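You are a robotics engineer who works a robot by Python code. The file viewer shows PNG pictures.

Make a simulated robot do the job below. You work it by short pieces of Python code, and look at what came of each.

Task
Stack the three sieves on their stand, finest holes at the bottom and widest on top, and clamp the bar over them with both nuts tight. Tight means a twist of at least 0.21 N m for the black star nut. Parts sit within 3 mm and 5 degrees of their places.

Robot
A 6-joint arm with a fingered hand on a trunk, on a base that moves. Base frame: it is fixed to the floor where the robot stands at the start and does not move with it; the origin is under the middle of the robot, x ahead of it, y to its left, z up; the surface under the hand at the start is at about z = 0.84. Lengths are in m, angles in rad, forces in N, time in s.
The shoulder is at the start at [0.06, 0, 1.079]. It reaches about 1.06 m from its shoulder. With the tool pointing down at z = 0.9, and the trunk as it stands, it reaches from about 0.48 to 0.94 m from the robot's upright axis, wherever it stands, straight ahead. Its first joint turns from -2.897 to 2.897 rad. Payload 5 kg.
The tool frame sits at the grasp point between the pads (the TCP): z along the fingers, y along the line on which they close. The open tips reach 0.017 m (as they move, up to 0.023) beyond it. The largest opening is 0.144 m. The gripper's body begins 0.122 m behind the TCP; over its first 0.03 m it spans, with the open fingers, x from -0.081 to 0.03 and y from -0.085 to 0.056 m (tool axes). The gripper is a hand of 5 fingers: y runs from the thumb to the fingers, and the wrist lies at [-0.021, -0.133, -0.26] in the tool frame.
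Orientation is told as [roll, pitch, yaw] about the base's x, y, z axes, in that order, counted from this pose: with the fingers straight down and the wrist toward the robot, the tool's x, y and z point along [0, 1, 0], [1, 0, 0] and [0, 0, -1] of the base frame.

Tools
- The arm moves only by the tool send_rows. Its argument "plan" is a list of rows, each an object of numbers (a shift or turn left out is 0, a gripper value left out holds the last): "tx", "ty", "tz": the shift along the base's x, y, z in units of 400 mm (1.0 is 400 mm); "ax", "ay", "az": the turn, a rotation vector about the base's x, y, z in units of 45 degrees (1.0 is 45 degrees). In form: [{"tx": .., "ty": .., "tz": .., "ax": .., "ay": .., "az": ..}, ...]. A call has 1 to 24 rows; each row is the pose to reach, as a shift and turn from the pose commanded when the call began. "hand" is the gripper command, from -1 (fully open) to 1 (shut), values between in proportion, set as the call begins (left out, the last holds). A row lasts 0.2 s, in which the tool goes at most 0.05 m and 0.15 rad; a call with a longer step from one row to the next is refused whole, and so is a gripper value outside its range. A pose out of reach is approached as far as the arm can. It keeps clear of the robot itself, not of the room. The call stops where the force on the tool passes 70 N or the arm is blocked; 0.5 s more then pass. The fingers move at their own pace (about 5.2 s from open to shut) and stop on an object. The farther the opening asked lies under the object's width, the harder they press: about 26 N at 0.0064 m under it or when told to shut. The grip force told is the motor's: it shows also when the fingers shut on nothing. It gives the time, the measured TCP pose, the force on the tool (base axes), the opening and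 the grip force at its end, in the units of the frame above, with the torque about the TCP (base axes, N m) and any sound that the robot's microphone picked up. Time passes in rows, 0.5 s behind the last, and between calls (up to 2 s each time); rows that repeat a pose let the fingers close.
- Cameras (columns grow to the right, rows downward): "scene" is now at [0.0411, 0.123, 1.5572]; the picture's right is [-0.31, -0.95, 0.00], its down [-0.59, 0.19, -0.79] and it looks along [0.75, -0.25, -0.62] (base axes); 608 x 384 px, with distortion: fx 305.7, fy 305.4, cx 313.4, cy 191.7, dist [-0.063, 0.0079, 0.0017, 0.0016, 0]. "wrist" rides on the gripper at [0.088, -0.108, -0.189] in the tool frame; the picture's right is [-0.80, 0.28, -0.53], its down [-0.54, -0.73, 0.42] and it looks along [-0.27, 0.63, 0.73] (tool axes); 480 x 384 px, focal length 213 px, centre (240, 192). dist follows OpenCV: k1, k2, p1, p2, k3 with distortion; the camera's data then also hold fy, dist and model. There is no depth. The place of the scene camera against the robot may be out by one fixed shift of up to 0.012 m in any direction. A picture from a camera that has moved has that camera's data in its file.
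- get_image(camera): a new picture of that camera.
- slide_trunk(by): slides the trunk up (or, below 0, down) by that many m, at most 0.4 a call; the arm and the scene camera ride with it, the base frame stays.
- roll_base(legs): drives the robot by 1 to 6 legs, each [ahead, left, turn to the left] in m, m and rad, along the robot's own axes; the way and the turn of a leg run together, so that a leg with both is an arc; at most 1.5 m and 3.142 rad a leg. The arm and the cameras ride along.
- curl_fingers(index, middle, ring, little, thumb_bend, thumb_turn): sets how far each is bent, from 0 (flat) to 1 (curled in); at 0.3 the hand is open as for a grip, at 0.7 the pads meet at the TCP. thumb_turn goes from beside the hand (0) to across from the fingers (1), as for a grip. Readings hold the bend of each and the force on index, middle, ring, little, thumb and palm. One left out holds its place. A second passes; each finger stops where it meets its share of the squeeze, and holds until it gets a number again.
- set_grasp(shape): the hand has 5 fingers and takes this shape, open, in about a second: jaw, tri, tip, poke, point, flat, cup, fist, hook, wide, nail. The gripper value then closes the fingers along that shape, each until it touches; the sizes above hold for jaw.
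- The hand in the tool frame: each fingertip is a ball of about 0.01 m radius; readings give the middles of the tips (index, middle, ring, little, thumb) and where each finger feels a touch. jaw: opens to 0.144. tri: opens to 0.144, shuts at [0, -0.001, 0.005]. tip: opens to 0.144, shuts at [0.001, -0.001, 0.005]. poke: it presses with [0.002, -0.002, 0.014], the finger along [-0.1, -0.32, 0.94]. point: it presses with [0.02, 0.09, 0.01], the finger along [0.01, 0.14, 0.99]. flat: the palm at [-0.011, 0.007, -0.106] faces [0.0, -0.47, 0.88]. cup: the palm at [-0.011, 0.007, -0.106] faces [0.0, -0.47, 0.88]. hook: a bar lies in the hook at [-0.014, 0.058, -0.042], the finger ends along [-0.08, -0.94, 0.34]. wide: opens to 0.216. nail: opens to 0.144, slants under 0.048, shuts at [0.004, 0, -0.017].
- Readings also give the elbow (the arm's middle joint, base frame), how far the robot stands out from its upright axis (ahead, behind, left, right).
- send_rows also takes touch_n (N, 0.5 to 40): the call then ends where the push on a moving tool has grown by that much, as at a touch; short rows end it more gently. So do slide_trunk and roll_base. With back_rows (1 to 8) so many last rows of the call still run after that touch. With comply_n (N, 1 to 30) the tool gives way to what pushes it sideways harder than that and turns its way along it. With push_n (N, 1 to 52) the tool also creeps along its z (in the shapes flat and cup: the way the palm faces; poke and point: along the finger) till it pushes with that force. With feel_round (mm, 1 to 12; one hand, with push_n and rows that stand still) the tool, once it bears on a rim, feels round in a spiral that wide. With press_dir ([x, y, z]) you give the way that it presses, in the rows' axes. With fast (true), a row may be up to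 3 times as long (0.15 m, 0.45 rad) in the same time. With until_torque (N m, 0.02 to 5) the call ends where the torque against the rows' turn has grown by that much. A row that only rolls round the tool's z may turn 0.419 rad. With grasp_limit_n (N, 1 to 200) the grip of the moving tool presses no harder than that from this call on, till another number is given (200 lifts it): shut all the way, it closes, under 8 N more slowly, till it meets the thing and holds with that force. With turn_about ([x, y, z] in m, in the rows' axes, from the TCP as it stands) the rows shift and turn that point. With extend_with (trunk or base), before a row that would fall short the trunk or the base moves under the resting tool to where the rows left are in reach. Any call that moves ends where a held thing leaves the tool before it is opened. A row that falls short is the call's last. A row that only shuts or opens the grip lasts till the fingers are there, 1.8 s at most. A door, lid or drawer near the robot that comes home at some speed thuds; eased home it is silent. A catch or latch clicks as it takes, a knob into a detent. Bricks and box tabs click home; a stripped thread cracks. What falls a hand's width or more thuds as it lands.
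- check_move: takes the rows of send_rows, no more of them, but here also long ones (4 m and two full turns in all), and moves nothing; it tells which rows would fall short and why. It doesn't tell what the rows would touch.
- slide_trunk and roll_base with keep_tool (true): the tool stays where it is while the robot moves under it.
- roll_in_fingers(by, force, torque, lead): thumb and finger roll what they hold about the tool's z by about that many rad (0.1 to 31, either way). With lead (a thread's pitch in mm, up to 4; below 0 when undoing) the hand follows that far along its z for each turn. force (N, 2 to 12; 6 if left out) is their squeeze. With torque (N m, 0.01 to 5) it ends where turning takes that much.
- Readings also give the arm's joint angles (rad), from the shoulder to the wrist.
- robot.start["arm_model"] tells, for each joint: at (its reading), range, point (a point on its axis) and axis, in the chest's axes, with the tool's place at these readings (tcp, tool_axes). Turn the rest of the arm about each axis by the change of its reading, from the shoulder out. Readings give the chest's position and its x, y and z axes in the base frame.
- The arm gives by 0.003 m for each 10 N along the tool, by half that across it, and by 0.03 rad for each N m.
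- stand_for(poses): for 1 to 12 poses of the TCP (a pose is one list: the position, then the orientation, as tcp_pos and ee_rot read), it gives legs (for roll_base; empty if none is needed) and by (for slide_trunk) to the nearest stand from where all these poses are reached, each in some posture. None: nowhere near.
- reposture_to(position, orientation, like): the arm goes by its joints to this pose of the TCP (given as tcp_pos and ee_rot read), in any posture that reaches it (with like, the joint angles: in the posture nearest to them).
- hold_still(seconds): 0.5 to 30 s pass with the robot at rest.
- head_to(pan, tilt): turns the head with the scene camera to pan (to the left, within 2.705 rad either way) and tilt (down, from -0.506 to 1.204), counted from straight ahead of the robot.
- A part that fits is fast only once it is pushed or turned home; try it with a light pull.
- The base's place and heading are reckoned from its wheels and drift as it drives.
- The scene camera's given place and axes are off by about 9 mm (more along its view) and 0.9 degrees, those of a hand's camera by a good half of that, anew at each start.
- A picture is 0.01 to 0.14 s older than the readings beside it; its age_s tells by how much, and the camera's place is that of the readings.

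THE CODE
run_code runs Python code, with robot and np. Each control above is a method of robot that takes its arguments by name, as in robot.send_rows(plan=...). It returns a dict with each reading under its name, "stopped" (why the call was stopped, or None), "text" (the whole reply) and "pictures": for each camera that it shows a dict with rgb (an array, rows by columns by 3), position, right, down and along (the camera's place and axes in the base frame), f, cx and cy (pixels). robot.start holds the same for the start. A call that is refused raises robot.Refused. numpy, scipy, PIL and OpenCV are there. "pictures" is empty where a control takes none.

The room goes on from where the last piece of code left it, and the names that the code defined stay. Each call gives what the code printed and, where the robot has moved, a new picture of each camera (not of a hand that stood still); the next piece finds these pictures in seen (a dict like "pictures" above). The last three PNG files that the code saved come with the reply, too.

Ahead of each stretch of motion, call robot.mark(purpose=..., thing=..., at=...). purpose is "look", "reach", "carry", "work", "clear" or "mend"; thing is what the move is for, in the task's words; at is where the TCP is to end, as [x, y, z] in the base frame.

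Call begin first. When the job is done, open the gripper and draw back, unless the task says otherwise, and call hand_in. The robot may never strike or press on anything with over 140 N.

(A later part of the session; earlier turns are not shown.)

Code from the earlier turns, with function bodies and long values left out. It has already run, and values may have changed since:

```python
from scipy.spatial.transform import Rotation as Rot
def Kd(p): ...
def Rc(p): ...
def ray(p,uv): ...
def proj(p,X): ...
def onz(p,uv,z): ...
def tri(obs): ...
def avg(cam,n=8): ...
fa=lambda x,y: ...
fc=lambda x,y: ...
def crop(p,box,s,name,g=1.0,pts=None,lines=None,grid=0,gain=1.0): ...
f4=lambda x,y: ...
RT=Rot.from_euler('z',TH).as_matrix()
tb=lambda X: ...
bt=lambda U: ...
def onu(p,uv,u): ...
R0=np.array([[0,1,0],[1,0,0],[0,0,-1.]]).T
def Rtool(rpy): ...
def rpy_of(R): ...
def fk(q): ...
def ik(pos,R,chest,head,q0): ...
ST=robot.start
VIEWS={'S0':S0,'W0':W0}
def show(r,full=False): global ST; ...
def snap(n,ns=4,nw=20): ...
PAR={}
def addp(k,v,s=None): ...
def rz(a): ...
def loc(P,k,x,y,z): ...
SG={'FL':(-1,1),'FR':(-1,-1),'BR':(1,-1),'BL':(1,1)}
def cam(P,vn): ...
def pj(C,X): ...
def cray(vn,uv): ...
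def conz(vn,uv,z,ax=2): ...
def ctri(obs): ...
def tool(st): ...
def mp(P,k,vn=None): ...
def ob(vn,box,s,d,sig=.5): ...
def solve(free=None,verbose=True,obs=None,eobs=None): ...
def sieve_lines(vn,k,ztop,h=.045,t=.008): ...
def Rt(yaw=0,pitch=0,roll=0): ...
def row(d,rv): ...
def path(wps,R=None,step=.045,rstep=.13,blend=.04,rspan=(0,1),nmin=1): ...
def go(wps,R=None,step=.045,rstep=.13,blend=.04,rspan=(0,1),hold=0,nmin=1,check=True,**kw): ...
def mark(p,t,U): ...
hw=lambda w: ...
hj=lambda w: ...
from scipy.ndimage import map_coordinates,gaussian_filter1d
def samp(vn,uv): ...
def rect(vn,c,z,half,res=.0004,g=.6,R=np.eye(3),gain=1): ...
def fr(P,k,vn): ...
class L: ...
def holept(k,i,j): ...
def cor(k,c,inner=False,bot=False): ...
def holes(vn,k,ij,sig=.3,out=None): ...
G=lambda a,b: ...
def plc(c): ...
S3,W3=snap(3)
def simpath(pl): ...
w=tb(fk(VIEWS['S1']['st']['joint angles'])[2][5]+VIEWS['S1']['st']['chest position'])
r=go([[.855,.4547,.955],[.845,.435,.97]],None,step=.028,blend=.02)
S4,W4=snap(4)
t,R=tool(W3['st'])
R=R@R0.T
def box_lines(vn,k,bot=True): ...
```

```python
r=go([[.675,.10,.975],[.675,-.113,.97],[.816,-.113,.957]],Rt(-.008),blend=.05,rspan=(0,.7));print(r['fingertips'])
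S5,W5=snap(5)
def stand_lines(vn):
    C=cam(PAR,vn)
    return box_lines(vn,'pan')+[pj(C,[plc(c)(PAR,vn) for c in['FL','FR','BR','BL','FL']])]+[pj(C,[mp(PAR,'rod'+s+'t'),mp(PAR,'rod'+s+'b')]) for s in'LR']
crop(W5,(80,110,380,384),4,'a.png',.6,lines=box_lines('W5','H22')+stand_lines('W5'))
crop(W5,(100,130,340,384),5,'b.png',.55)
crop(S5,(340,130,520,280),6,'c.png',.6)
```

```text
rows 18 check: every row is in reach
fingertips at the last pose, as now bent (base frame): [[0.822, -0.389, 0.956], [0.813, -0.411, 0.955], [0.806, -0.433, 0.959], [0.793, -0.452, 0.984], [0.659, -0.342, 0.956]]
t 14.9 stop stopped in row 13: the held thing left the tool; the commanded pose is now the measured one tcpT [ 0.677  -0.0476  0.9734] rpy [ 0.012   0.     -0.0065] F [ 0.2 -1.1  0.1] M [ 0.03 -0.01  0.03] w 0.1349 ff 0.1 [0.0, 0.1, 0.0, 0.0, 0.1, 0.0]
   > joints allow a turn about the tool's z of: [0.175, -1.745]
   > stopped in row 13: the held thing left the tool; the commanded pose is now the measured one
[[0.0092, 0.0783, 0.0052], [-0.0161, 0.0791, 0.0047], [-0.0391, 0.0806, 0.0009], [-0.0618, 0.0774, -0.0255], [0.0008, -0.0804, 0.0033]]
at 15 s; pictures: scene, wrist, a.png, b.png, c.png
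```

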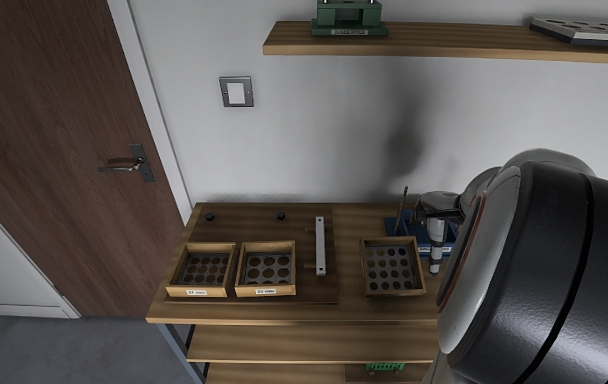

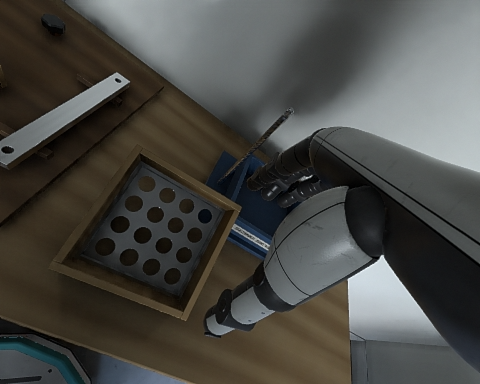

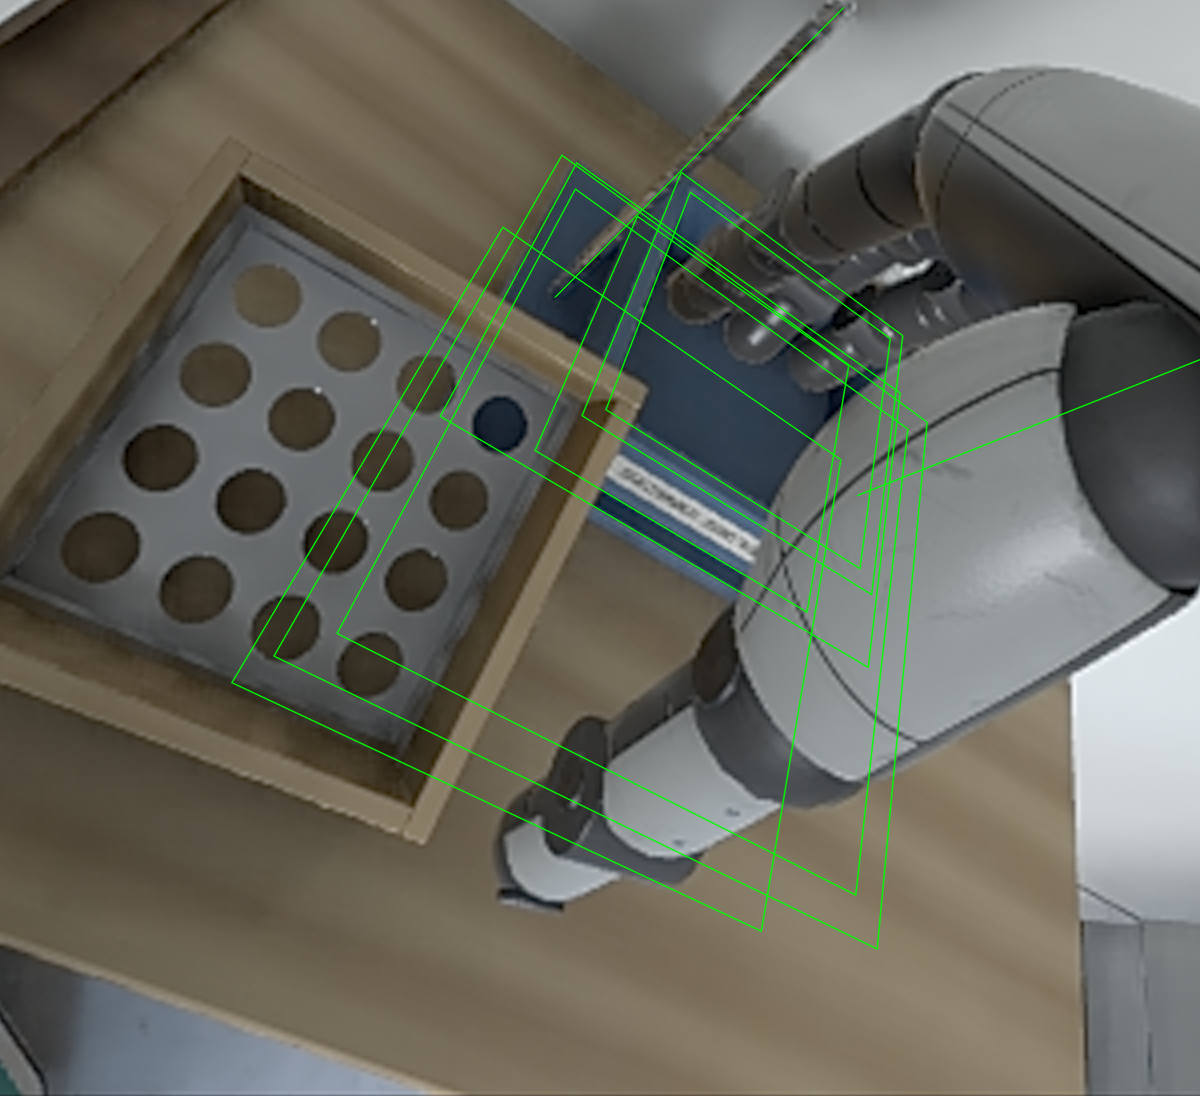

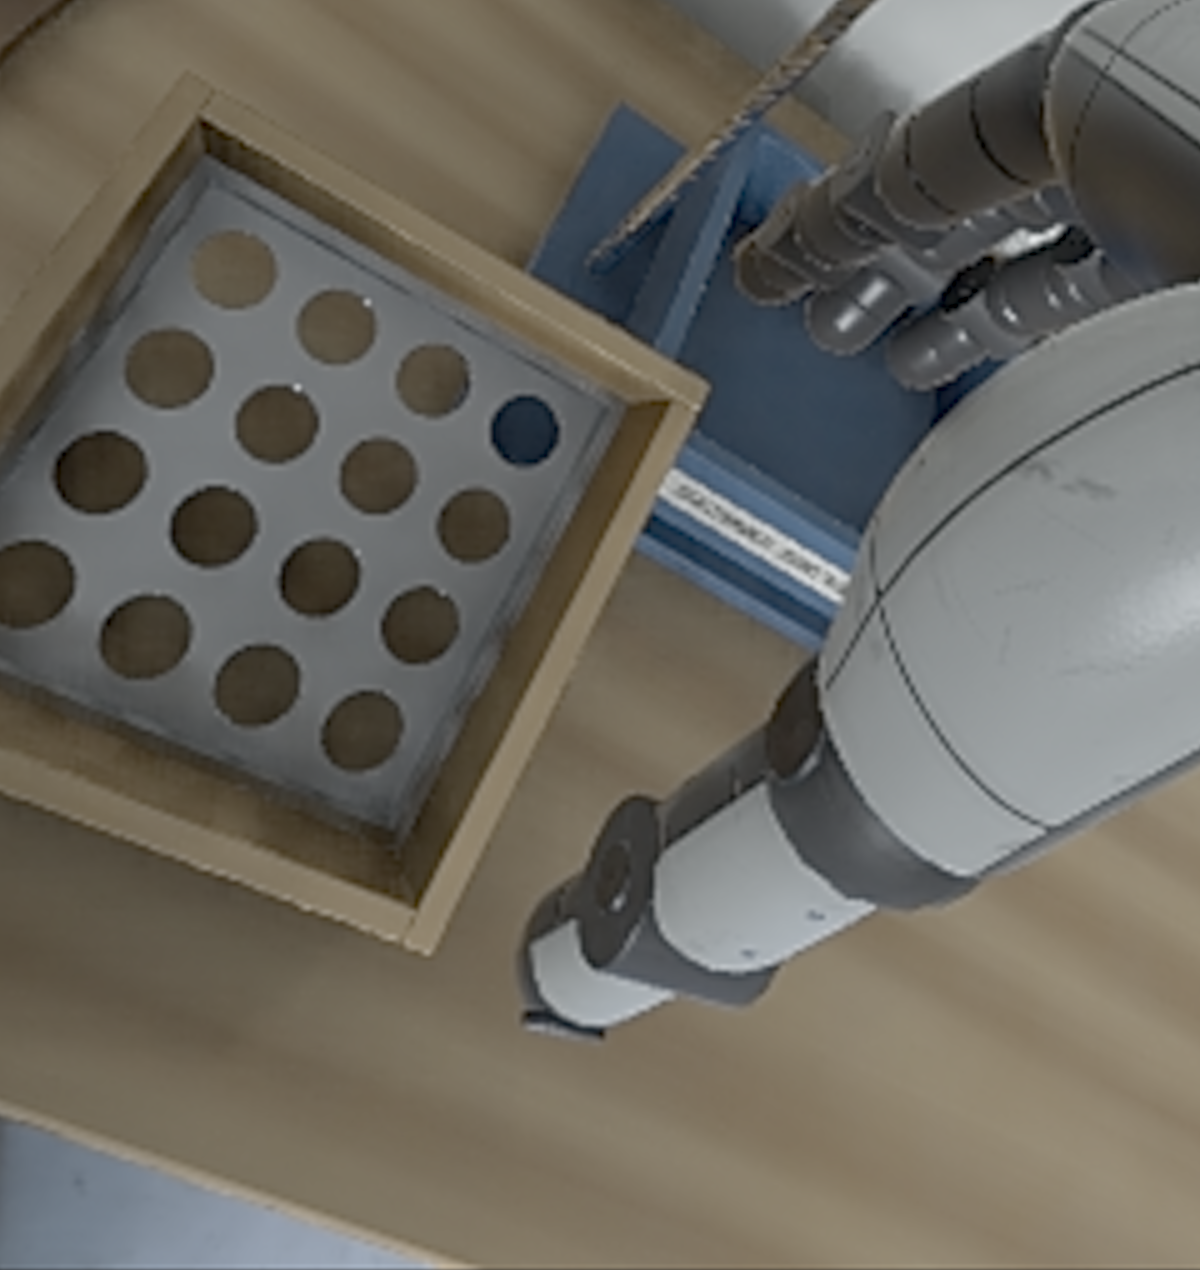

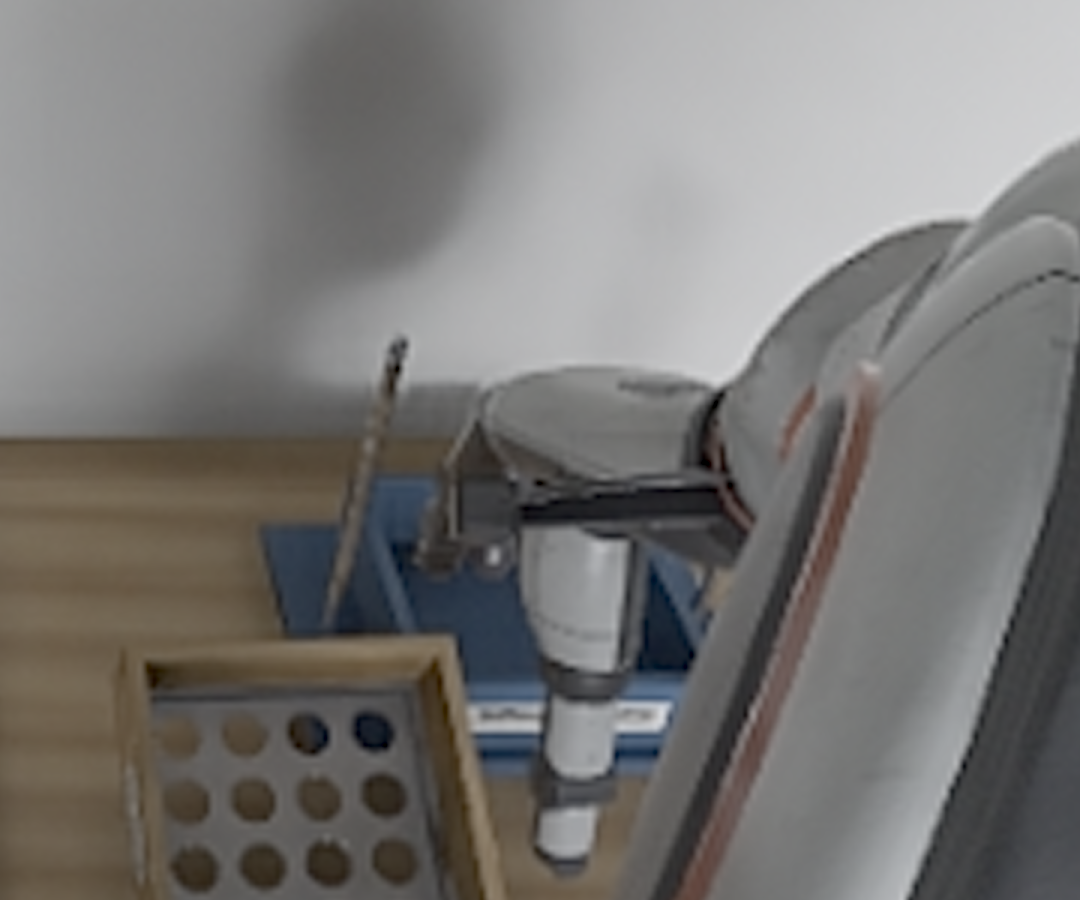

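```python
S6,W6=snap(6)
print(W5['position'],W6['position'],W5['along'],W6['along'])
crop(W6,(0,80,380,384),3.5,'a.png',.6)
crop(S6,(300,170,500,330),6,'b.png',.6)
```

```text
[ 0.5524 -0.1467  1.1636] [ 0.5524 -0.1467  1.1636] [ 0.508  -0.4511 -0.7338] [ 0.508  -0.4511 -0.7338]
at 15 s; pictures: a.png, b.png
```

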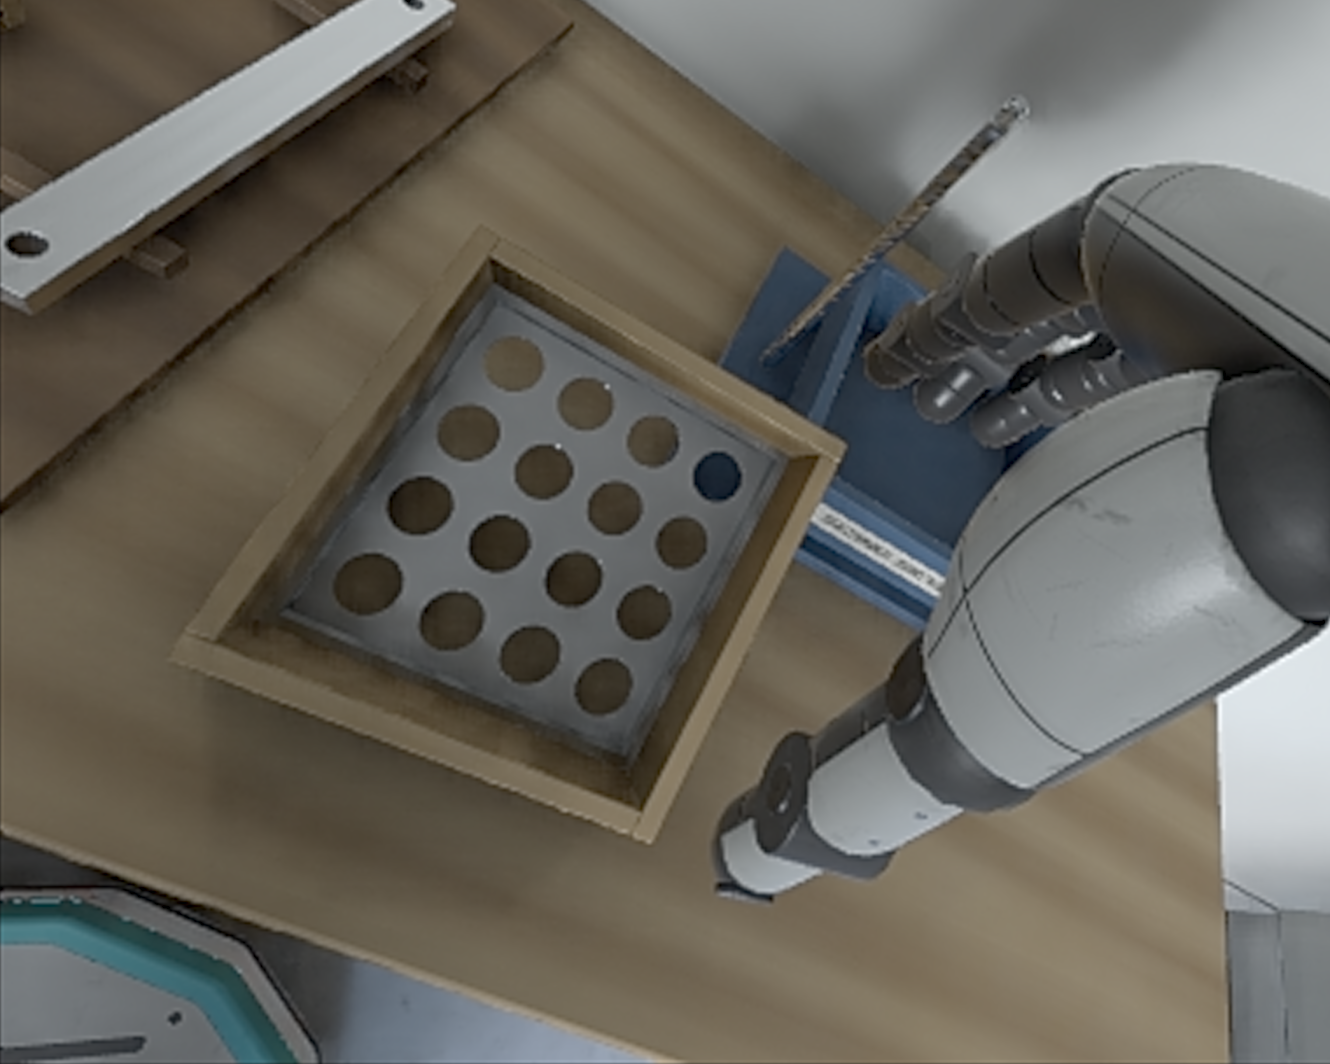

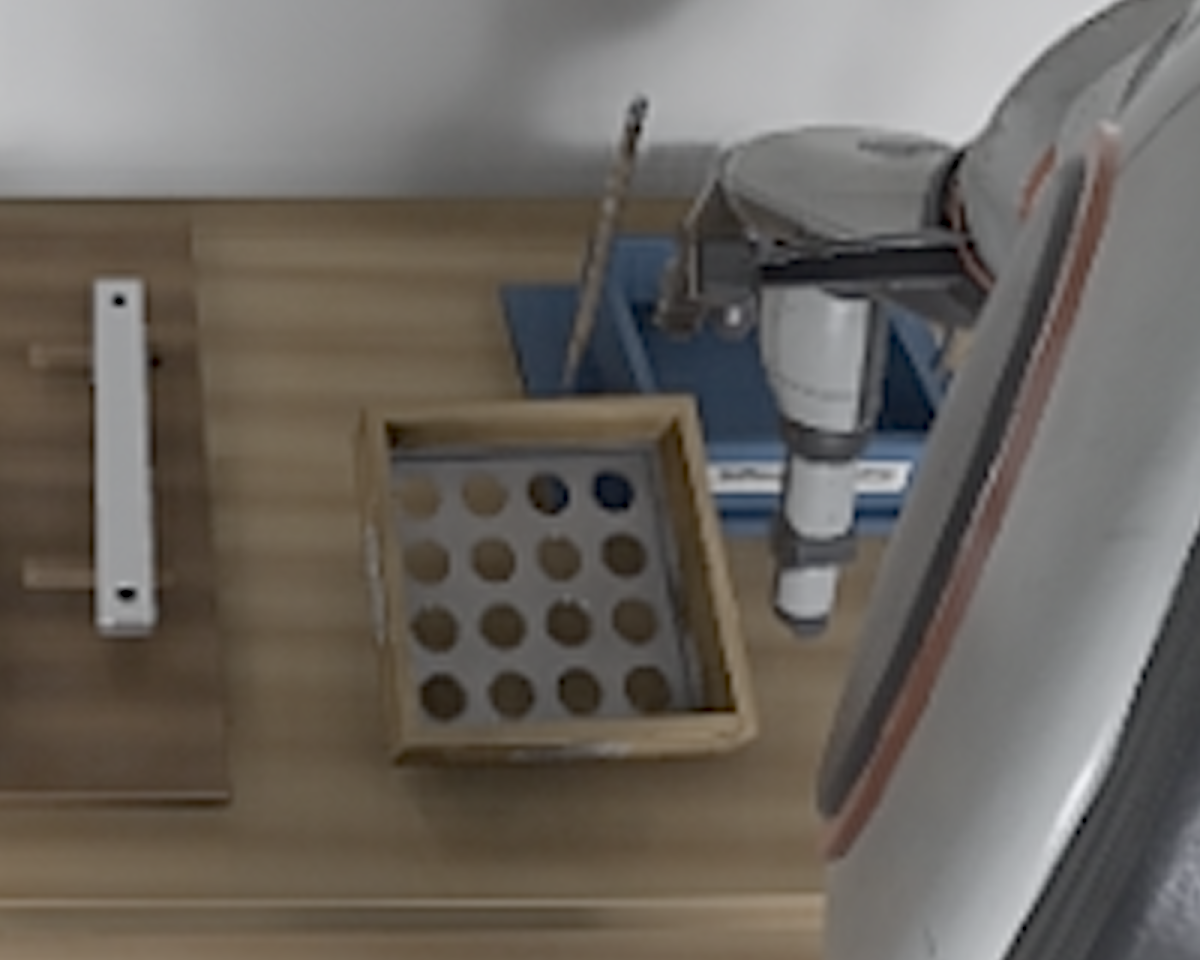

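```python
addp('P22',[.67,.01,.91,0,-.35,0])
box=(0,80)
ob('W6',box,3.5,{cor('P22','FL'):(171,659),cor('P22','FR'):(651,843),cor('P22','BR'):(847,443),cor('P22','BL'):(482,226),cor('P22','FL',True):(214,641),cor('P22','FR',True):(640,809),cor('P22','BR',True):(818,456),cor('P22','BL',True):(490,258)})
ob('W6',box,3.5,{'holeN':(26,243),'holeF':(413,3),'barFR':(24,300),'barBR':(455,6),'rodLt':(1017,106),plc('BL'):(786,247)})
ob('S6',(300,170),6,{cor('P22','FL'):(398,753),cor('P22','FR'):(757,733),cor('P22','BR'):(695,395),cor('P22','BL'):(364,402)})
solve(['P22'],False);print(PAR['P22'])
holes('W6','P22',[x for x in G(range(4),range(4)) if x!=(0,3)],.25)
holes('S6','P22',G([1,2,3],[1,2,3]))
holes('W4','s27',G([0],range(4)),.4)
ob('W4',(0,80),3,{'nutL':(394,304),'tabBL':(351,124),'s32BR':(881,863),'s32BL':(560,772),'s27BR':(511,760)},.7)
ob('W3',(100,100),4,{'nutL':(226,250),'holeF':(1098,828)},.7)
for v in ['W3','W4','W6']: addp('e'+v,np.zeros(6),[.0005]*3+[.0015]*3)
del PAR['H22']
solve()
for v in ['W0','W1','W2','W3','W4','W6']: print(v,PAR['e'+v])
for c in SG: print(c,cor('P22',c)(PAR,'W6'),cor('P22',c,False,True)(PAR,'W6'),L('P22',lambda P:[SG[c][0]*.065,SG[c][1]*.065,-.048])(PAR,'W6'))
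crop(W6,(200,90,330,280),7,'a.png',.55,lines=stand_lines('W6'))
```

```text
[ 0.664   0.025   0.9087  0.003  -0.4013  0.0327]
W6 P22 [10.7133  0.0907] [10.9   0.22]
S6 P22 [10.6111  0.3   ] [11.1   0.41]
W4 s27 [13.3     0.0325] [13.3   0.05]
cost 218.8 n 597
Sr [ 0.0083 -0.0061  0.0003] +- [0.0019 0.0018 0.0014]
St [0.0069 0.0059 0.0059] +- [0.0017 0.0017 0.0035]
Wr [-0.0016  0.003   0.0033] +- [0.0014 0.0013 0.0014]
Wt [-0.0056  0.0014  0.0025] +- [0.0007 0.0008 0.0021]
Sf [0.0013] +- [0.0031]
Wf [-0.] +- [0.0019]
b0 [-0.0024 -0.001  -0.0001] +- [0.0007 0.001  0.0012]
a [0.0748] +- [0.0001]
zs [0.8975] +- [0.0014]
zp [0.8962] +- [0.0018]
zt [0.8379] +- [0.0023]
zb [0.8518] +- [0.002]
s22 [ 0.8557  0.4497 -0.0279] +- [0.0015 0.0009 0.0022]
s27 [0.6712 0.5246 0.0055] +- [0.0016 0.0009 0.0022]
s32 [0.6769 0.3536 0.0537] +- [0.0016 0.0008 0.0025]
pan [ 0.8173 -0.1168  0.0038] +- [0.0018 0.0011 0.0036]
bar [0.7719 0.2099 0.0046] +- [0.0016 0.0008 0.0028]
zbar [0.8707] +- [0.0015]
hd [0.0951] +- [0.0003]
bl [0.1104] +- [0.0004]
bw [0.0122] +- [0.0003]
zrod [1.0443] +- [0.0016]
zpl [0.8538] +- [0.002]
nutL [0.8903 0.5725] +- [0.0018 0.0011]
nutR [0.8958 0.338 ] +- [0.0023 0.0012]
zn [0.8656] +- [0.002]
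tab [ 0.5465  0.9898 -0.3998  0.6484  0.0028] +- [0.0023 0.0025 0.0042 0.0027 0.0023]
brd [0.5905 0.1604 0.6049 0.0111] +- [0.0018 0.0021 0.003  0.0028]
span [0.122] +- [0.0002]
dh [0.0466] +- [0.0003]
t [0.0081] +- [0.0002]
h [0.0408] +- [0.0011]
pl [0.0822 0.115 ] +- [0.0009 0.0007]
P22 [ 0.6635  0.0244  0.9094  0.0042 -0.395   0.0383] +- [0.0016 0.0008 0.0015 0.0053 0.0056 0.0024]
  res S0 s32BL [1.2 0.2]
  res W0 s32FR [1.6 0.3]
  res W0 s22FR [1.2 0.1]
  res S1 s22FR [-1.   1.1]
  res W1 s22FR [ 1.1 -0.5]
  res W1 barFL [-0.3 -1.1]
  res S2 rodLb [-0.1  1.6]
  res W2 s22:BRib [-1.1 -0.1]
  res W2 s22:FLb [-1.2 -0.1]
  res W6 P22:FL [-1.5 -0.4]
  res S6 P22:FL [ 1.  -0.9]
W0 [ 0.0002 -0.      0.0002  0.0005 -0.0006 -0.0005]
W1 [-0.      0.0001 -0.0003 -0.0002  0.0005  0.0008]
W2 [-0.0004  0.      0.0001 -0.      0.0008  0.0003]
W3 [ 0.0002 -0.      0.0002 -0.0005 -0.0007  0.0002]
W4 [ 0.0003  0.0002 -0.0001  0.0005 -0.001  -0.0009]
W6 [-0.0003 -0.0001 -0.0001 -0.0003  0.0003 -0.0002]
FL [0.5916 0.0964 0.8803] [0.6073 0.0969 0.8427] [0.6195 0.0875 0.8398]
FR [ 0.5973 -0.0531  0.8808] [ 0.613  -0.0526  0.8432] [ 0.6245 -0.0424  0.8403]
BR [ 0.7353 -0.0476  0.9384] [ 0.751  -0.0471  0.9008] [ 0.7444 -0.0376  0.8903]
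BL [0.7296 0.1019 0.9379] [0.7453 0.1024 0.9002] [0.7394 0.0923 0.8898]
at 15 s; pictures: a.png
```

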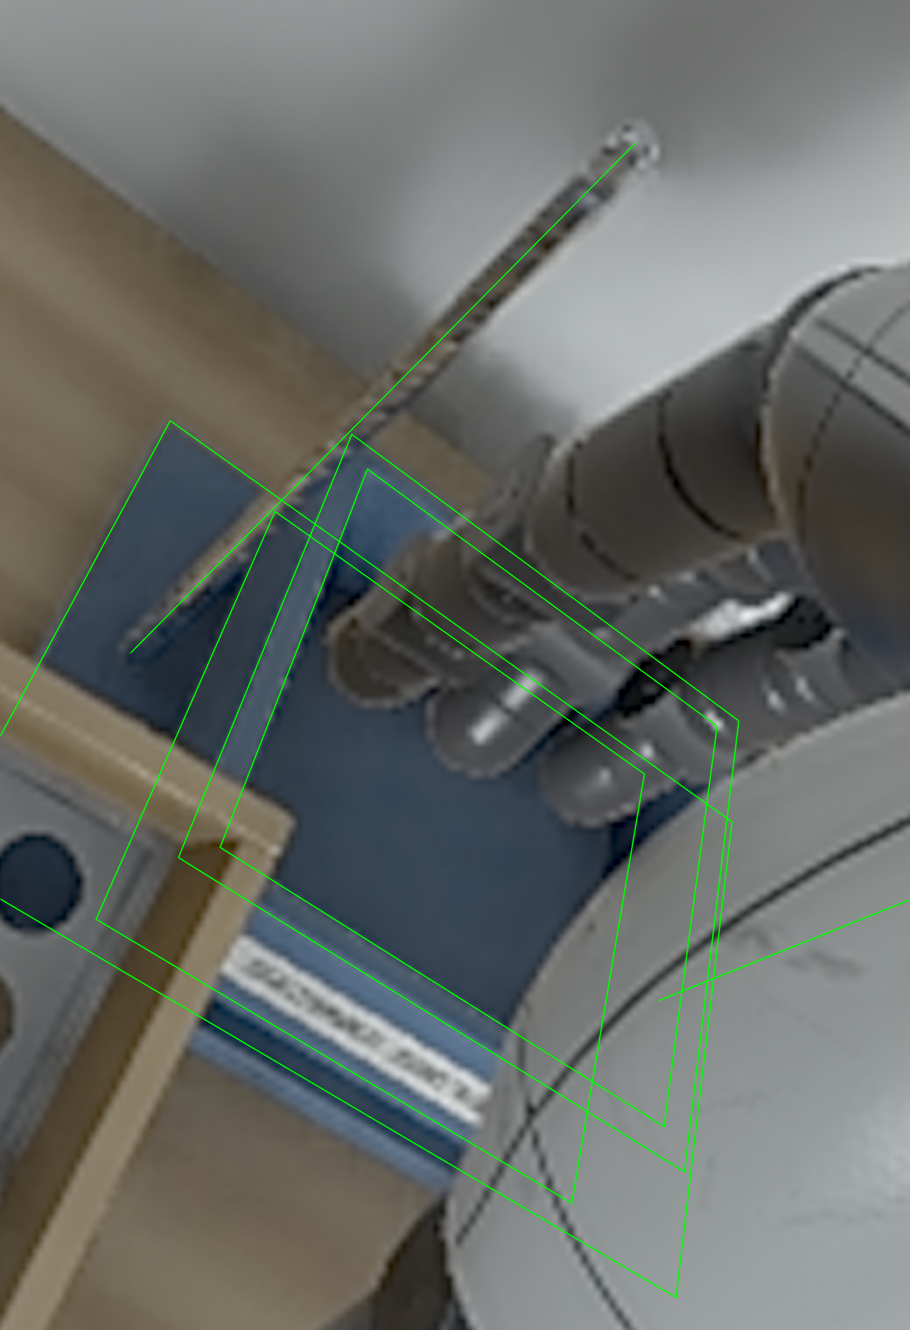

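```python
ij=[x for x in G(range(3),range(3))]
for v in['W3','W4']:
    addp('H22',[0,-.004,.0125,0,0,0],[.02]*3+[.2]*3)
    for it in range(2):
        o=[];holes(v,'H22',ij if v=='W3' else ij[3:]+[(0,0),(0,2)],.2,out=o)
        for c,uv in ({'BL':(487,194),'FL':(209,690),'FR':(810,979)} if v=='W3' else {}).items(): o.append((v,cor('H22',c),np.array([100+uv[0]/4-.5,100+uv[1]/4-.5]),.5))
        solve(['H22'],False,obs=o,eobs=[])
    print(v,PAR['H22'])
del PAR['H22']
a=W3['rgbf'].mean(2);b=W4['rgbf'].mean(2)
crop({'rgb':np.dstack([a,b,b])},(120,130,340,370),5,'a.png',.55)
print(r['text'])
crop(W4,(170,270,290,360),10,'b.png',.55)
crop(S4,(190,160,270,240),12,'c.png',.55)
```

```text
W3 H22 [10.6222  0.1067] [10.7   0.15]
W3 H22 [10.6778  0.1122] [10.7   0.23]
W3 [ 0.0002 -0.0047  0.0121  0.0055  0.0097  0.0101]
W4 H22 [10.6875  0.1012] [10.7   0.21]
W4 H22 [10.7125  0.1487] [10.8   0.24]
W4 [ 0.0009 -0.0055  0.0117 -0.0174  0.0037  0.0175]
clock: 14.9
tcp_pos: [0.626, -0.2622, 0.9734]
ee_rot: [0.012, 0.0, -0.333]
contact_force: [-0.2, -1.1, 0.1]
moment: [0.03, -0.02, 0.03]
grip_width: 0.1349
finger_force: 0.1
shape: wide
bend: [0.32, 0.32, 0.31, 0.32, 0.33, 0.97]
finger forces: [0.0, 0.1, 0.0, 0.0, 0.1, 0.0]
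fingertips: [[0.0092, 0.0783, 0.0052], [-0.0161, 0.0791, 0.0047], [-0.0391, 0.0806, 0.0009], [-0.0618, 0.0774, -0.0255], [0.0008, -0.0804, 0.0033]]
joint angles: [0.876, -0.049, 0.0, 2.222, 0.562, 0.59, -1.243]
elbow: [0.2623, 0.0371, 1.4339]
joints allow a turn about the tool's z of: [0.175, -1.745]
trunk travel left (down, up): [-0.488, 0.102]
robot x, y, heading: [0.1881, 0.0527, 0.002]
stands out: [0.539, 0.319, 0.319, 0.412]
chest position: [0.1873, 0.051, 1.0787]
chest axes: [[1.0, 0.0005, -0.0003], [-0.0005, 1.0, 0.0008], [0.0003, -0.0008, 1.0]]
head pan, tilt: [-0.319, 0.665]
stopped in row 13: the held thing left the tool; the commanded pose is now the measured one
at 15 s; pictures: a.png, b.png, c.png
```

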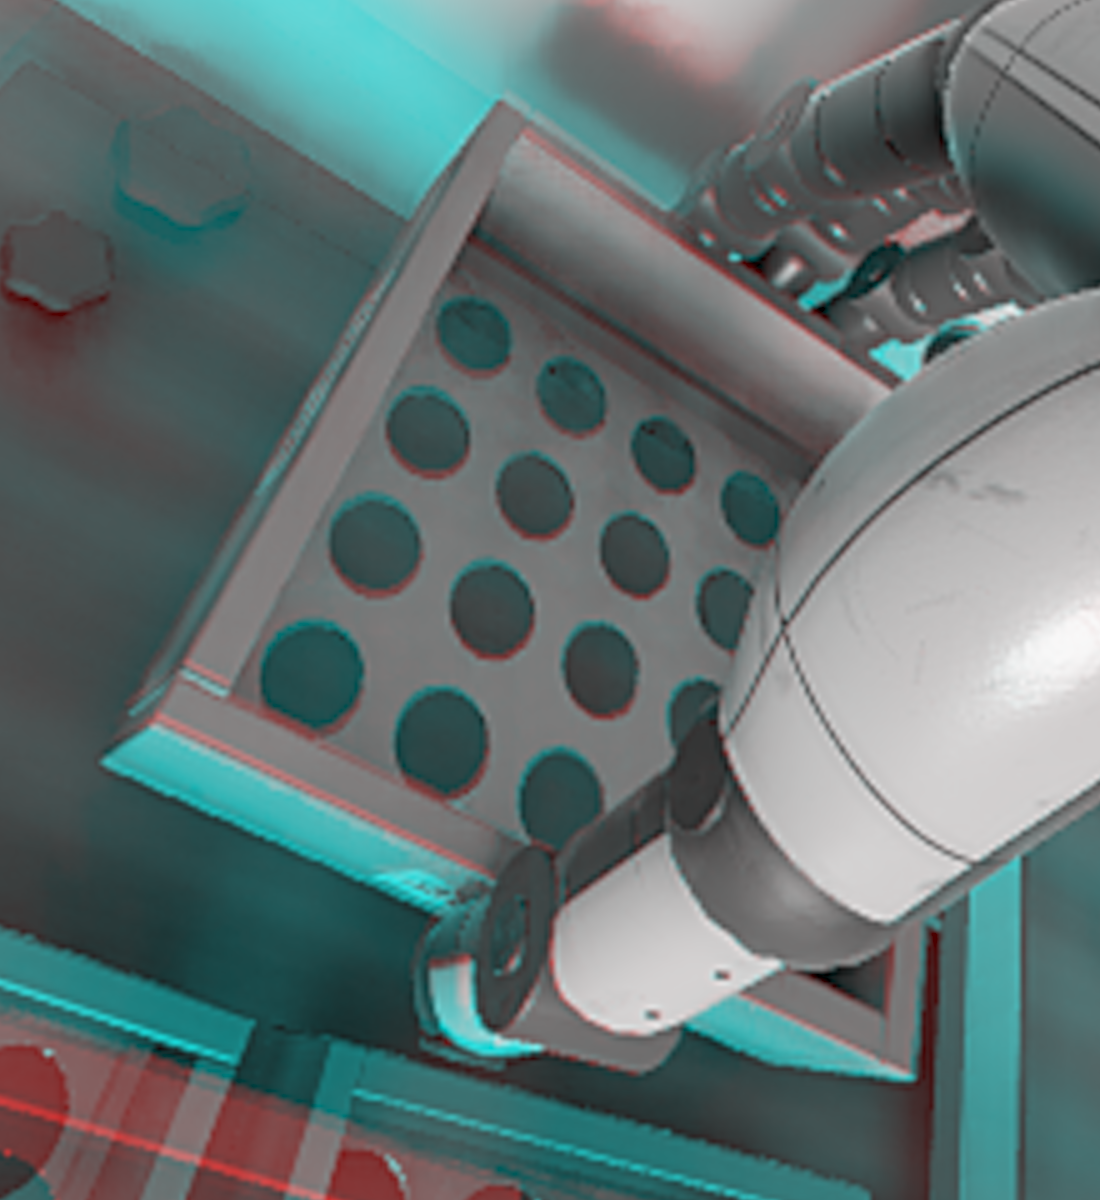

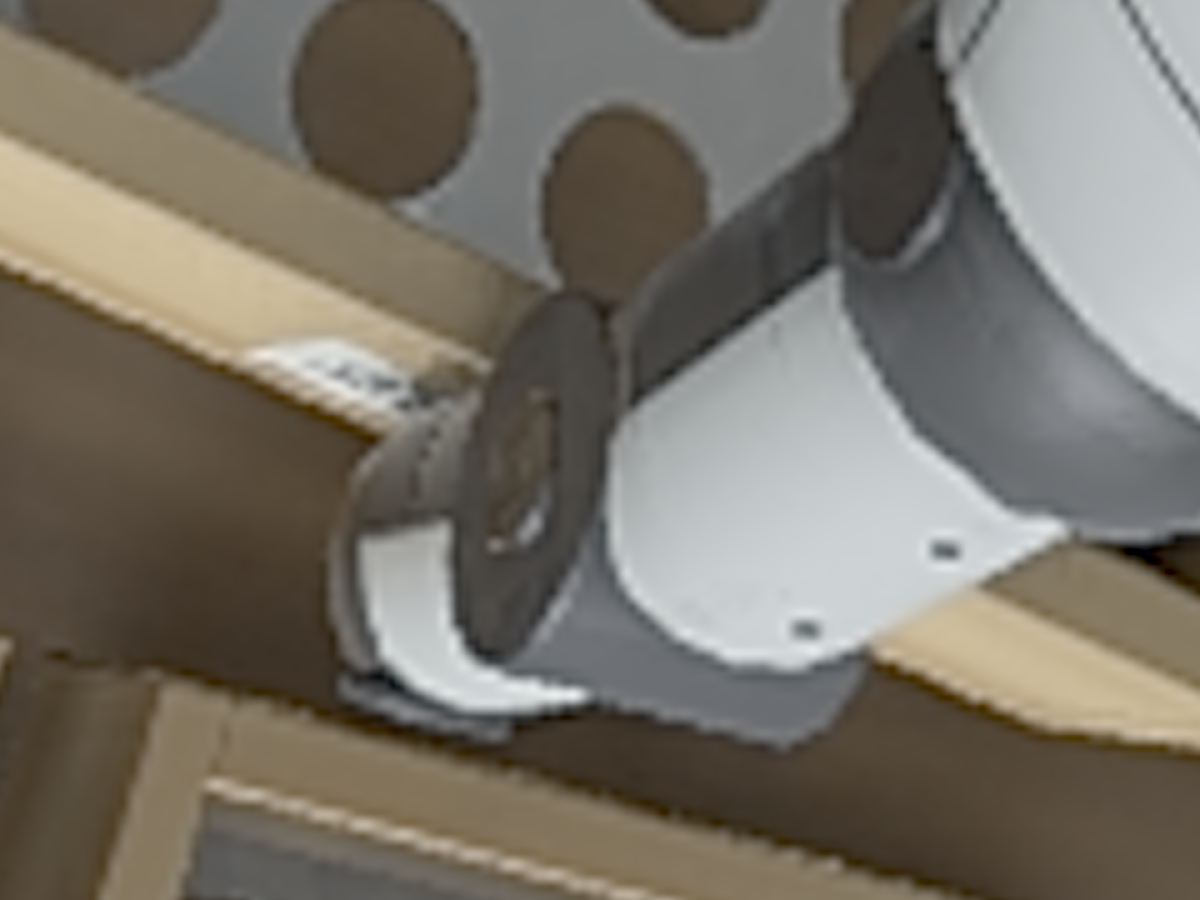

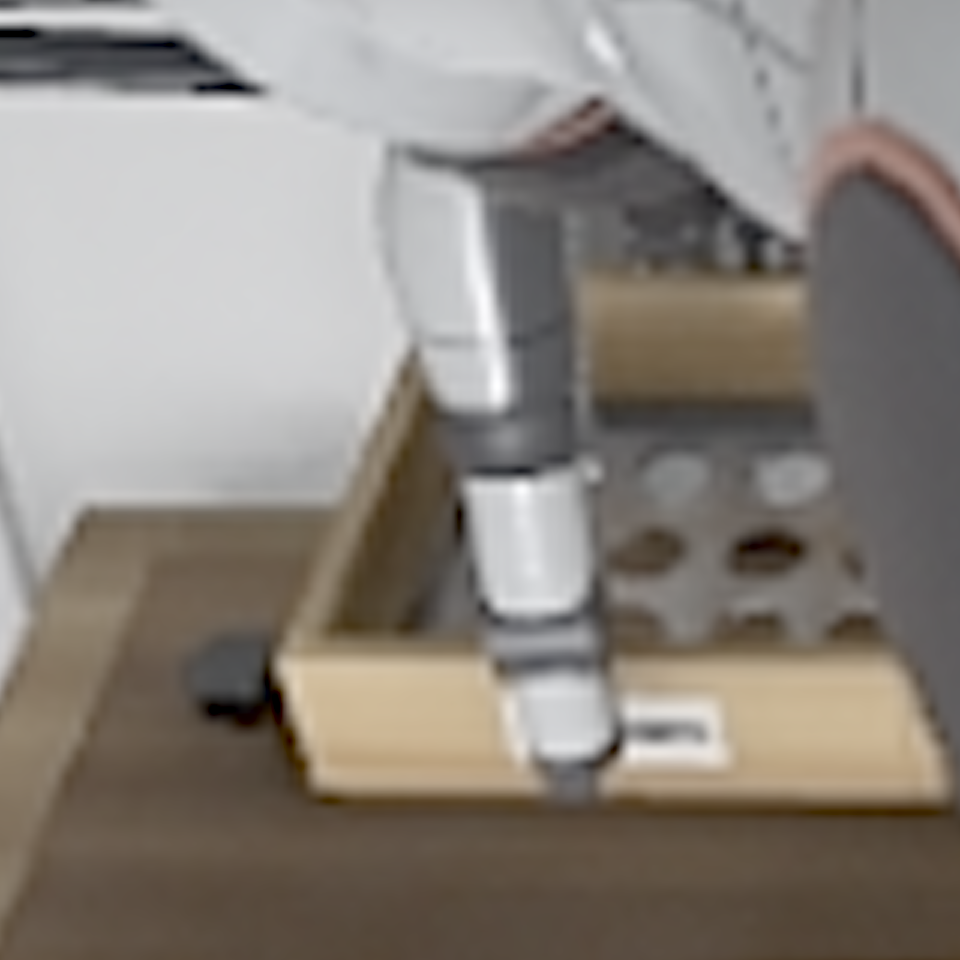

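```python
def grip_pose(o,Rs,yaw,depth=.022,tilt=-.06,gap=.002,th=(-.0936,-.004),dx=.006):
    # sieve frame (o,Rs); thumb tip placed by the wall
    Y=Rs@rz(yaw);R=Y@Rt(0,tilt)
    tip=o+Y@np.array([-.075-.0095-gap,dx,-depth])
    return tip-R@np.array([0,th[0],th[1]]),R
o,Rs=fr(PAR,'P22','W6')
for yaw in(np.pi/2,-np.pi/2,0):
    p,R=grip_pose(o,Rs,yaw);print('yaw',yaw,p)
    pl=path([p+Rs[:,2]*.07,p],R,rspan=(0,.6),rstep=.3);simpath(pl);print(robot.check_move(plan=pl)['text'])
```

```text
yaw 1.5707963267948966 [0.6655 0.0316 0.8882]
[ 0.674 -0.042  0.972] [ 0.89 -0.05  2.24  0.66  0.64 -1.46] 0.0 shelf 0.269
[ 0.669 -0.032  0.969] [ 0.93 -0.04  2.25  0.76  0.76 -1.84] 0.0 shelf 0.281
[ 0.663 -0.018  0.966] [ 0.96 -0.01  2.24  0.76  0.95 -2.24] 0.0 shelf 0.289
[ 0.656 -0.004  0.962] [ 0.98  0.03  2.22  0.69  1.13 -2.57] 0.0 shelf 0.291
[0.65  0.009 0.957] [ 0.98  0.08  2.18  0.58  1.28 -2.86] 0.0 shelf 0.287
[0.646 0.021 0.948] [ 0.91  0.13  2.12  0.44  1.37 -3.  ] 0.0203 shelf 0.262
[0.648 0.029 0.934] [ 0.85  0.15  2.09  0.39  1.35 -3.  ] 0.0396 shelf 0.251
[0.652 0.031 0.919] [ 0.84  0.18  2.09  0.41  1.32 -3.  ] 0.0408 shelf 0.258
[0.659 0.031 0.905] [ 0.83  0.22  2.08  0.43  1.29 -3.  ] 0.0424 shelf 0.266
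[0.663 0.032 0.894] [ 0.82  0.25  2.07  0.44  1.27 -3.  ] 0.0437 shelf 0.272
[0.666 0.032 0.888] [ 0.82  0.27  2.06  0.45  1.26 -3.  ] 0.0443 shelf 0.275
would fall short: row 6, 7, 8, 9, 10, 11 (row 6: joint 6 at its end (1 is at the shoulder); short by 0.006 m and 0.105 rad; another posture of the arm reaches the last pose; with extend_with the robot looks for a place from which the rows are in reach)
fingertips at the last pose, as now bent (base frame): [[0.656, -0.105, 0.884], [0.678, -0.11, 0.894], [0.697, -0.115, 0.907], [0.706, -0.121, 0.939], [0.622, -0.26, 0.88]]
yaw -1.5707963267948966 [0.6771 0.0177 0.8929]
[ 0.675 -0.043  0.972] [ 0.85 -0.09  2.28  0.59  0.5  -1.11] 0.0 shelf 0.272
[ 0.671 -0.033  0.97 ] [ 0.8  -0.15  2.37  0.52  0.32 -0.73] 0.0 shelf 0.291
[ 0.666 -0.021  0.967] [ 0.69 -0.22  2.47 -0.37  0.18  0.54] 0.0 shelf 0.309
[ 0.661 -0.008  0.963] [ 0.54 -0.25  2.53 -1.25  0.37  1.66] 0.0 shelf 0.319
[0.657 0.004 0.957] [ 0.39 -0.22  2.54 -1.42  0.64  2.04] 0.0 shelf 0.322
[0.657 0.012 0.946] [ 0.26 -0.13  2.5  -1.42  0.88  2.29] 0.0 shelf 0.318
[0.661 0.017 0.933] [ 0.22 -0.06  2.46 -1.42  0.95  2.41] 0.0 shelf 0.319
[0.666 0.017 0.921] [ 0.22 -0.01  2.46 -1.45  0.94  2.47] 0.0 shelf 0.326
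[0.671 0.018 0.908] [ 0.22  0.03  2.45 -1.48  0.92  2.52] 0.0 shelf 0.333
[0.675 0.018 0.898] [ 0.22  0.07  2.44 -1.5   0.91  2.56] 0.0 shelf 0.338
[0.677 0.018 0.893] [ 0.22  0.09  2.44 -1.51  0.9   2.58] 0.0 shelf 0.341
every row is in reach
fingertips at the last pose, as now bent (base frame): [[0.634, -0.276, 0.897], [0.611, -0.271, 0.887], [0.589, -0.265, 0.882], [0.561, -0.253, 0.897], [0.674, -0.124, 0.885]]
yaw 0 [0.6777 0.0309 0.8933]
[ 0.672 -0.032  0.97 ] [ 0.88 -0.11  2.33  0.83  0.52 -1.47] 0.0 shelf 0.293
[ 0.662 -0.002  0.964] [ 0.89 -0.2   2.53  1.45  0.52 -2.1 ] 0.0 shelf 0.356
[0.66  0.028 0.939] [ 0.91 -0.07  2.57  1.78  0.73 -2.6 ] 0.0375 shelf 0.39
[0.671 0.031 0.908] [ 0.87  0.05  2.57  1.96  0.79 -2.82] 0.0335 shelf 0.41
[0.678 0.031 0.893] [ 0.86  0.11  2.57  2.04  0.84 -2.93] 0.0297 shelf 0.422
would fall short: row 3, 4, 5 (row 3: joint 3 at its end (1 is at the shoulder); short by 0.032 m and 0.157 rad; no clear posture reaches the last pose from here; it does with the base 0.0 m ahead and 0.1 to the left; it does with the tool turned by [0.07, 0.244, 0.0] rad about the base axes; with extend_with the robot looks for a place from which the rows are in reach)
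fingertips at the last pose, as now bent (base frame): [[0.724, -0.198, 0.923], [0.718, -0.223, 0.924], [0.711, -0.244, 0.928], [0.692, -0.262, 0.951], [0.585, -0.167, 0.855]]
at 15 s; pictures: scene, wrist
```

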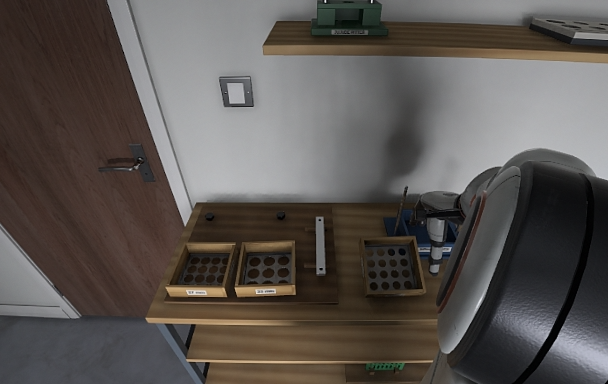

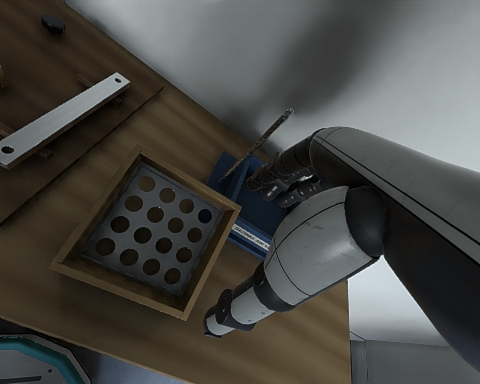

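```python
from scipy.spatial.transform import Slerp
def traj(keys,step=.04,rstep=.13,qstep=.25,sm=.25,ramp=2.6,show_=False):
    p0,Rs=tool(ST);K=[(p0,Rs)]
    for k in keys:
        K.append((np.array(k[0],float),K[-1][1] if k[1] is None else k[1]))
    m=len(K)-1;t=np.linspace(0,m,40*m+1)
    X=np.c_[[np.interp(t,range(m+1),[k[0][j] for k in K]) for j in range(3)]].T
    V=(Slerp(range(m+1),Rot.from_matrix([k[1] for k in K]))(t)*Rot.from_matrix(Rs).inv()).as_rotvec()
    Y=np.c_[X-p0,V]
    if m>1 and sm>0:
        E=np.vstack([2*Y[0]-Y[:0:-1],Y,2*Y[-1]-Y[-2::-1]]);Y=gaussian_filter1d(E,40*sm,axis=0)[len(Y)-1:2*len(Y)-1]
    q=np.array(ST['joint angles']);ch=np.array(ST['chest position']);Q=[];sh=[];er=[]
    Y=Y[::2]
    for y in Y:
        q,e,Pj=ik(bt(p0+y[:3]),RT@Rot.from_rotvec(y[3:]).as_matrix()@Rs,ch,0,q);Q.append(q);w=tb(Pj[5]);er.append(e)
        sh.append(np.linalg.norm([max(0,.745-w[0]),max(0,w[1]-.325),max(0,1.40-w[2])]))
    Q=np.array(Q);D=np.diff(Y,axis=0)
    c=np.max([np.linalg.norm(D[:,:3],axis=1)/step,np.linalg.norm(D[:,3:],axis=1)/rstep,np.abs(np.diff(Q,axis=0)).max(1)/qstep],0)+1e-9;s=np.r_[0,np.cumsum(c)]
    for n in range(1,200):
        i=np.arange(n);v=np.minimum(1,np.minimum(i+1,n-i)/ramp)
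        if v.sum()>=s[-1]: break
    f=np.cumsum(v)/v.sum()*s[-1];Z=np.c_[[np.interp(f,s,Y[:,j]) for j in range(6)]].T
    print('rows',n,'ikerr',round(max(er),4),'shelf',round(min(sh),3),'qmin',Q.min(0).round(2),'qmax',Q.max(0).round(2))
    if show_:
        for z in Z: print((p0+z[:3]).round(3),rpy_of(Rot.from_rotvec(z[3:]).as_matrix()@Rs).round(2))
    return [row(z[:3],z[3:]) for z in Z]
def run(pl,hold=0,**kw):
    pl=pl+[pl[-1]]*hold;assert len(pl)<=24,len(pl)
    c=robot.check_move(plan=pl);assert c['text'].startswith('every row is in reach'),c['text']
    r=robot.send_rows(plan=pl,**kw);show(r);return r
o,Rs=fr(PAR,'P22','W6')
pg,Rg=grip_pose(o,Rs,-np.pi/2,gap=.005,th=(-.0926,-.0034))
pl=traj([([.665,-.01,.985],Rt(-1.0)),(pg+Rs[:,2]*.06,Rg)],qstep=.3,show_=True)
```

```text
rows 16 ikerr 0.0 shelf 0.246 qmin [ 0.2  -0.17  0.    2.22 -1.38  0.39 -1.24] qmax [ 0.87 -0.05  0.    2.47  0.56  0.99  2.35]
[ 0.676 -0.046  0.974] [ 0.01  0.   -0.06]
[ 0.675 -0.042  0.975] [ 0.01  0.   -0.15]
[ 0.674 -0.038  0.976] [ 0.01  0.   -0.25]
[ 0.673 -0.035  0.977] [ 0.01  0.   -0.33]
[ 0.672 -0.032  0.978] [ 0.01  0.   -0.42]
[ 0.671 -0.029  0.979] [ 0.01  0.   -0.5 ]
[ 0.67  -0.025  0.98 ] [ 0.01  0.   -0.6 ]
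[ 0.668 -0.02   0.981] [ 0.01 -0.   -0.73]
[ 0.666 -0.015  0.981] [ 0.02 -0.01 -0.86]
[ 0.665 -0.009  0.98 ] [ 0.05 -0.02 -0.98]
[ 0.663 -0.003  0.976] [ 0.09 -0.04 -1.1 ]
[0.66  0.002 0.97 ] [ 0.16 -0.05 -1.22]
[0.658 0.008 0.964] [ 0.23 -0.06 -1.33]
[0.656 0.014 0.957] [ 0.31 -0.07 -1.43]
[0.655 0.019 0.951] [ 0.37 -0.06 -1.51]
[0.654 0.021 0.949] [ 0.4  -0.06 -1.56]
at 15 s; pictures: none, as the robot has not moved
```

```python
mark('mend','finest sieve (22 mm), slipped',pg)
r=run(pl,hand=hw(.164));print(r['fingertips'],r['bend'],r['joint angles'])
S7,W7=snap(7)
crop(W7,(0,0,480,384),3,'a.png',.6,lines=box_lines('W7','P22')+stand_lines('W7'))
```

```text
t 18.8 stop None tcpT [0.6544 0.0211 0.9497] rpy [ 0.394  -0.059  -1.5595] F [-0.7 -0.2 -1. ] M [-0.    0.03 -0.03] w 0.1619 ff 0.2 [0.1, 0.1, 0.1, 0.0, 0.0, 0.1]
   > joints allow a turn about the tool's z of: [2.618, -0.175]
[[0.0086, 0.0912, -0.0009], [-0.0156, 0.0921, -0.0002], [-0.0395, 0.0937, -0.0051], [-0.0613, 0.0864, -0.0314], [-0.0002, -0.0923, -0.0024]] [0.27, 0.27, 0.26, 0.24, 0.13, 0.97] [0.209, -0.112, 0.0, 2.463, -1.377, 0.991, 2.337]
at 19 s; pictures: scene, wrist, a.png
```

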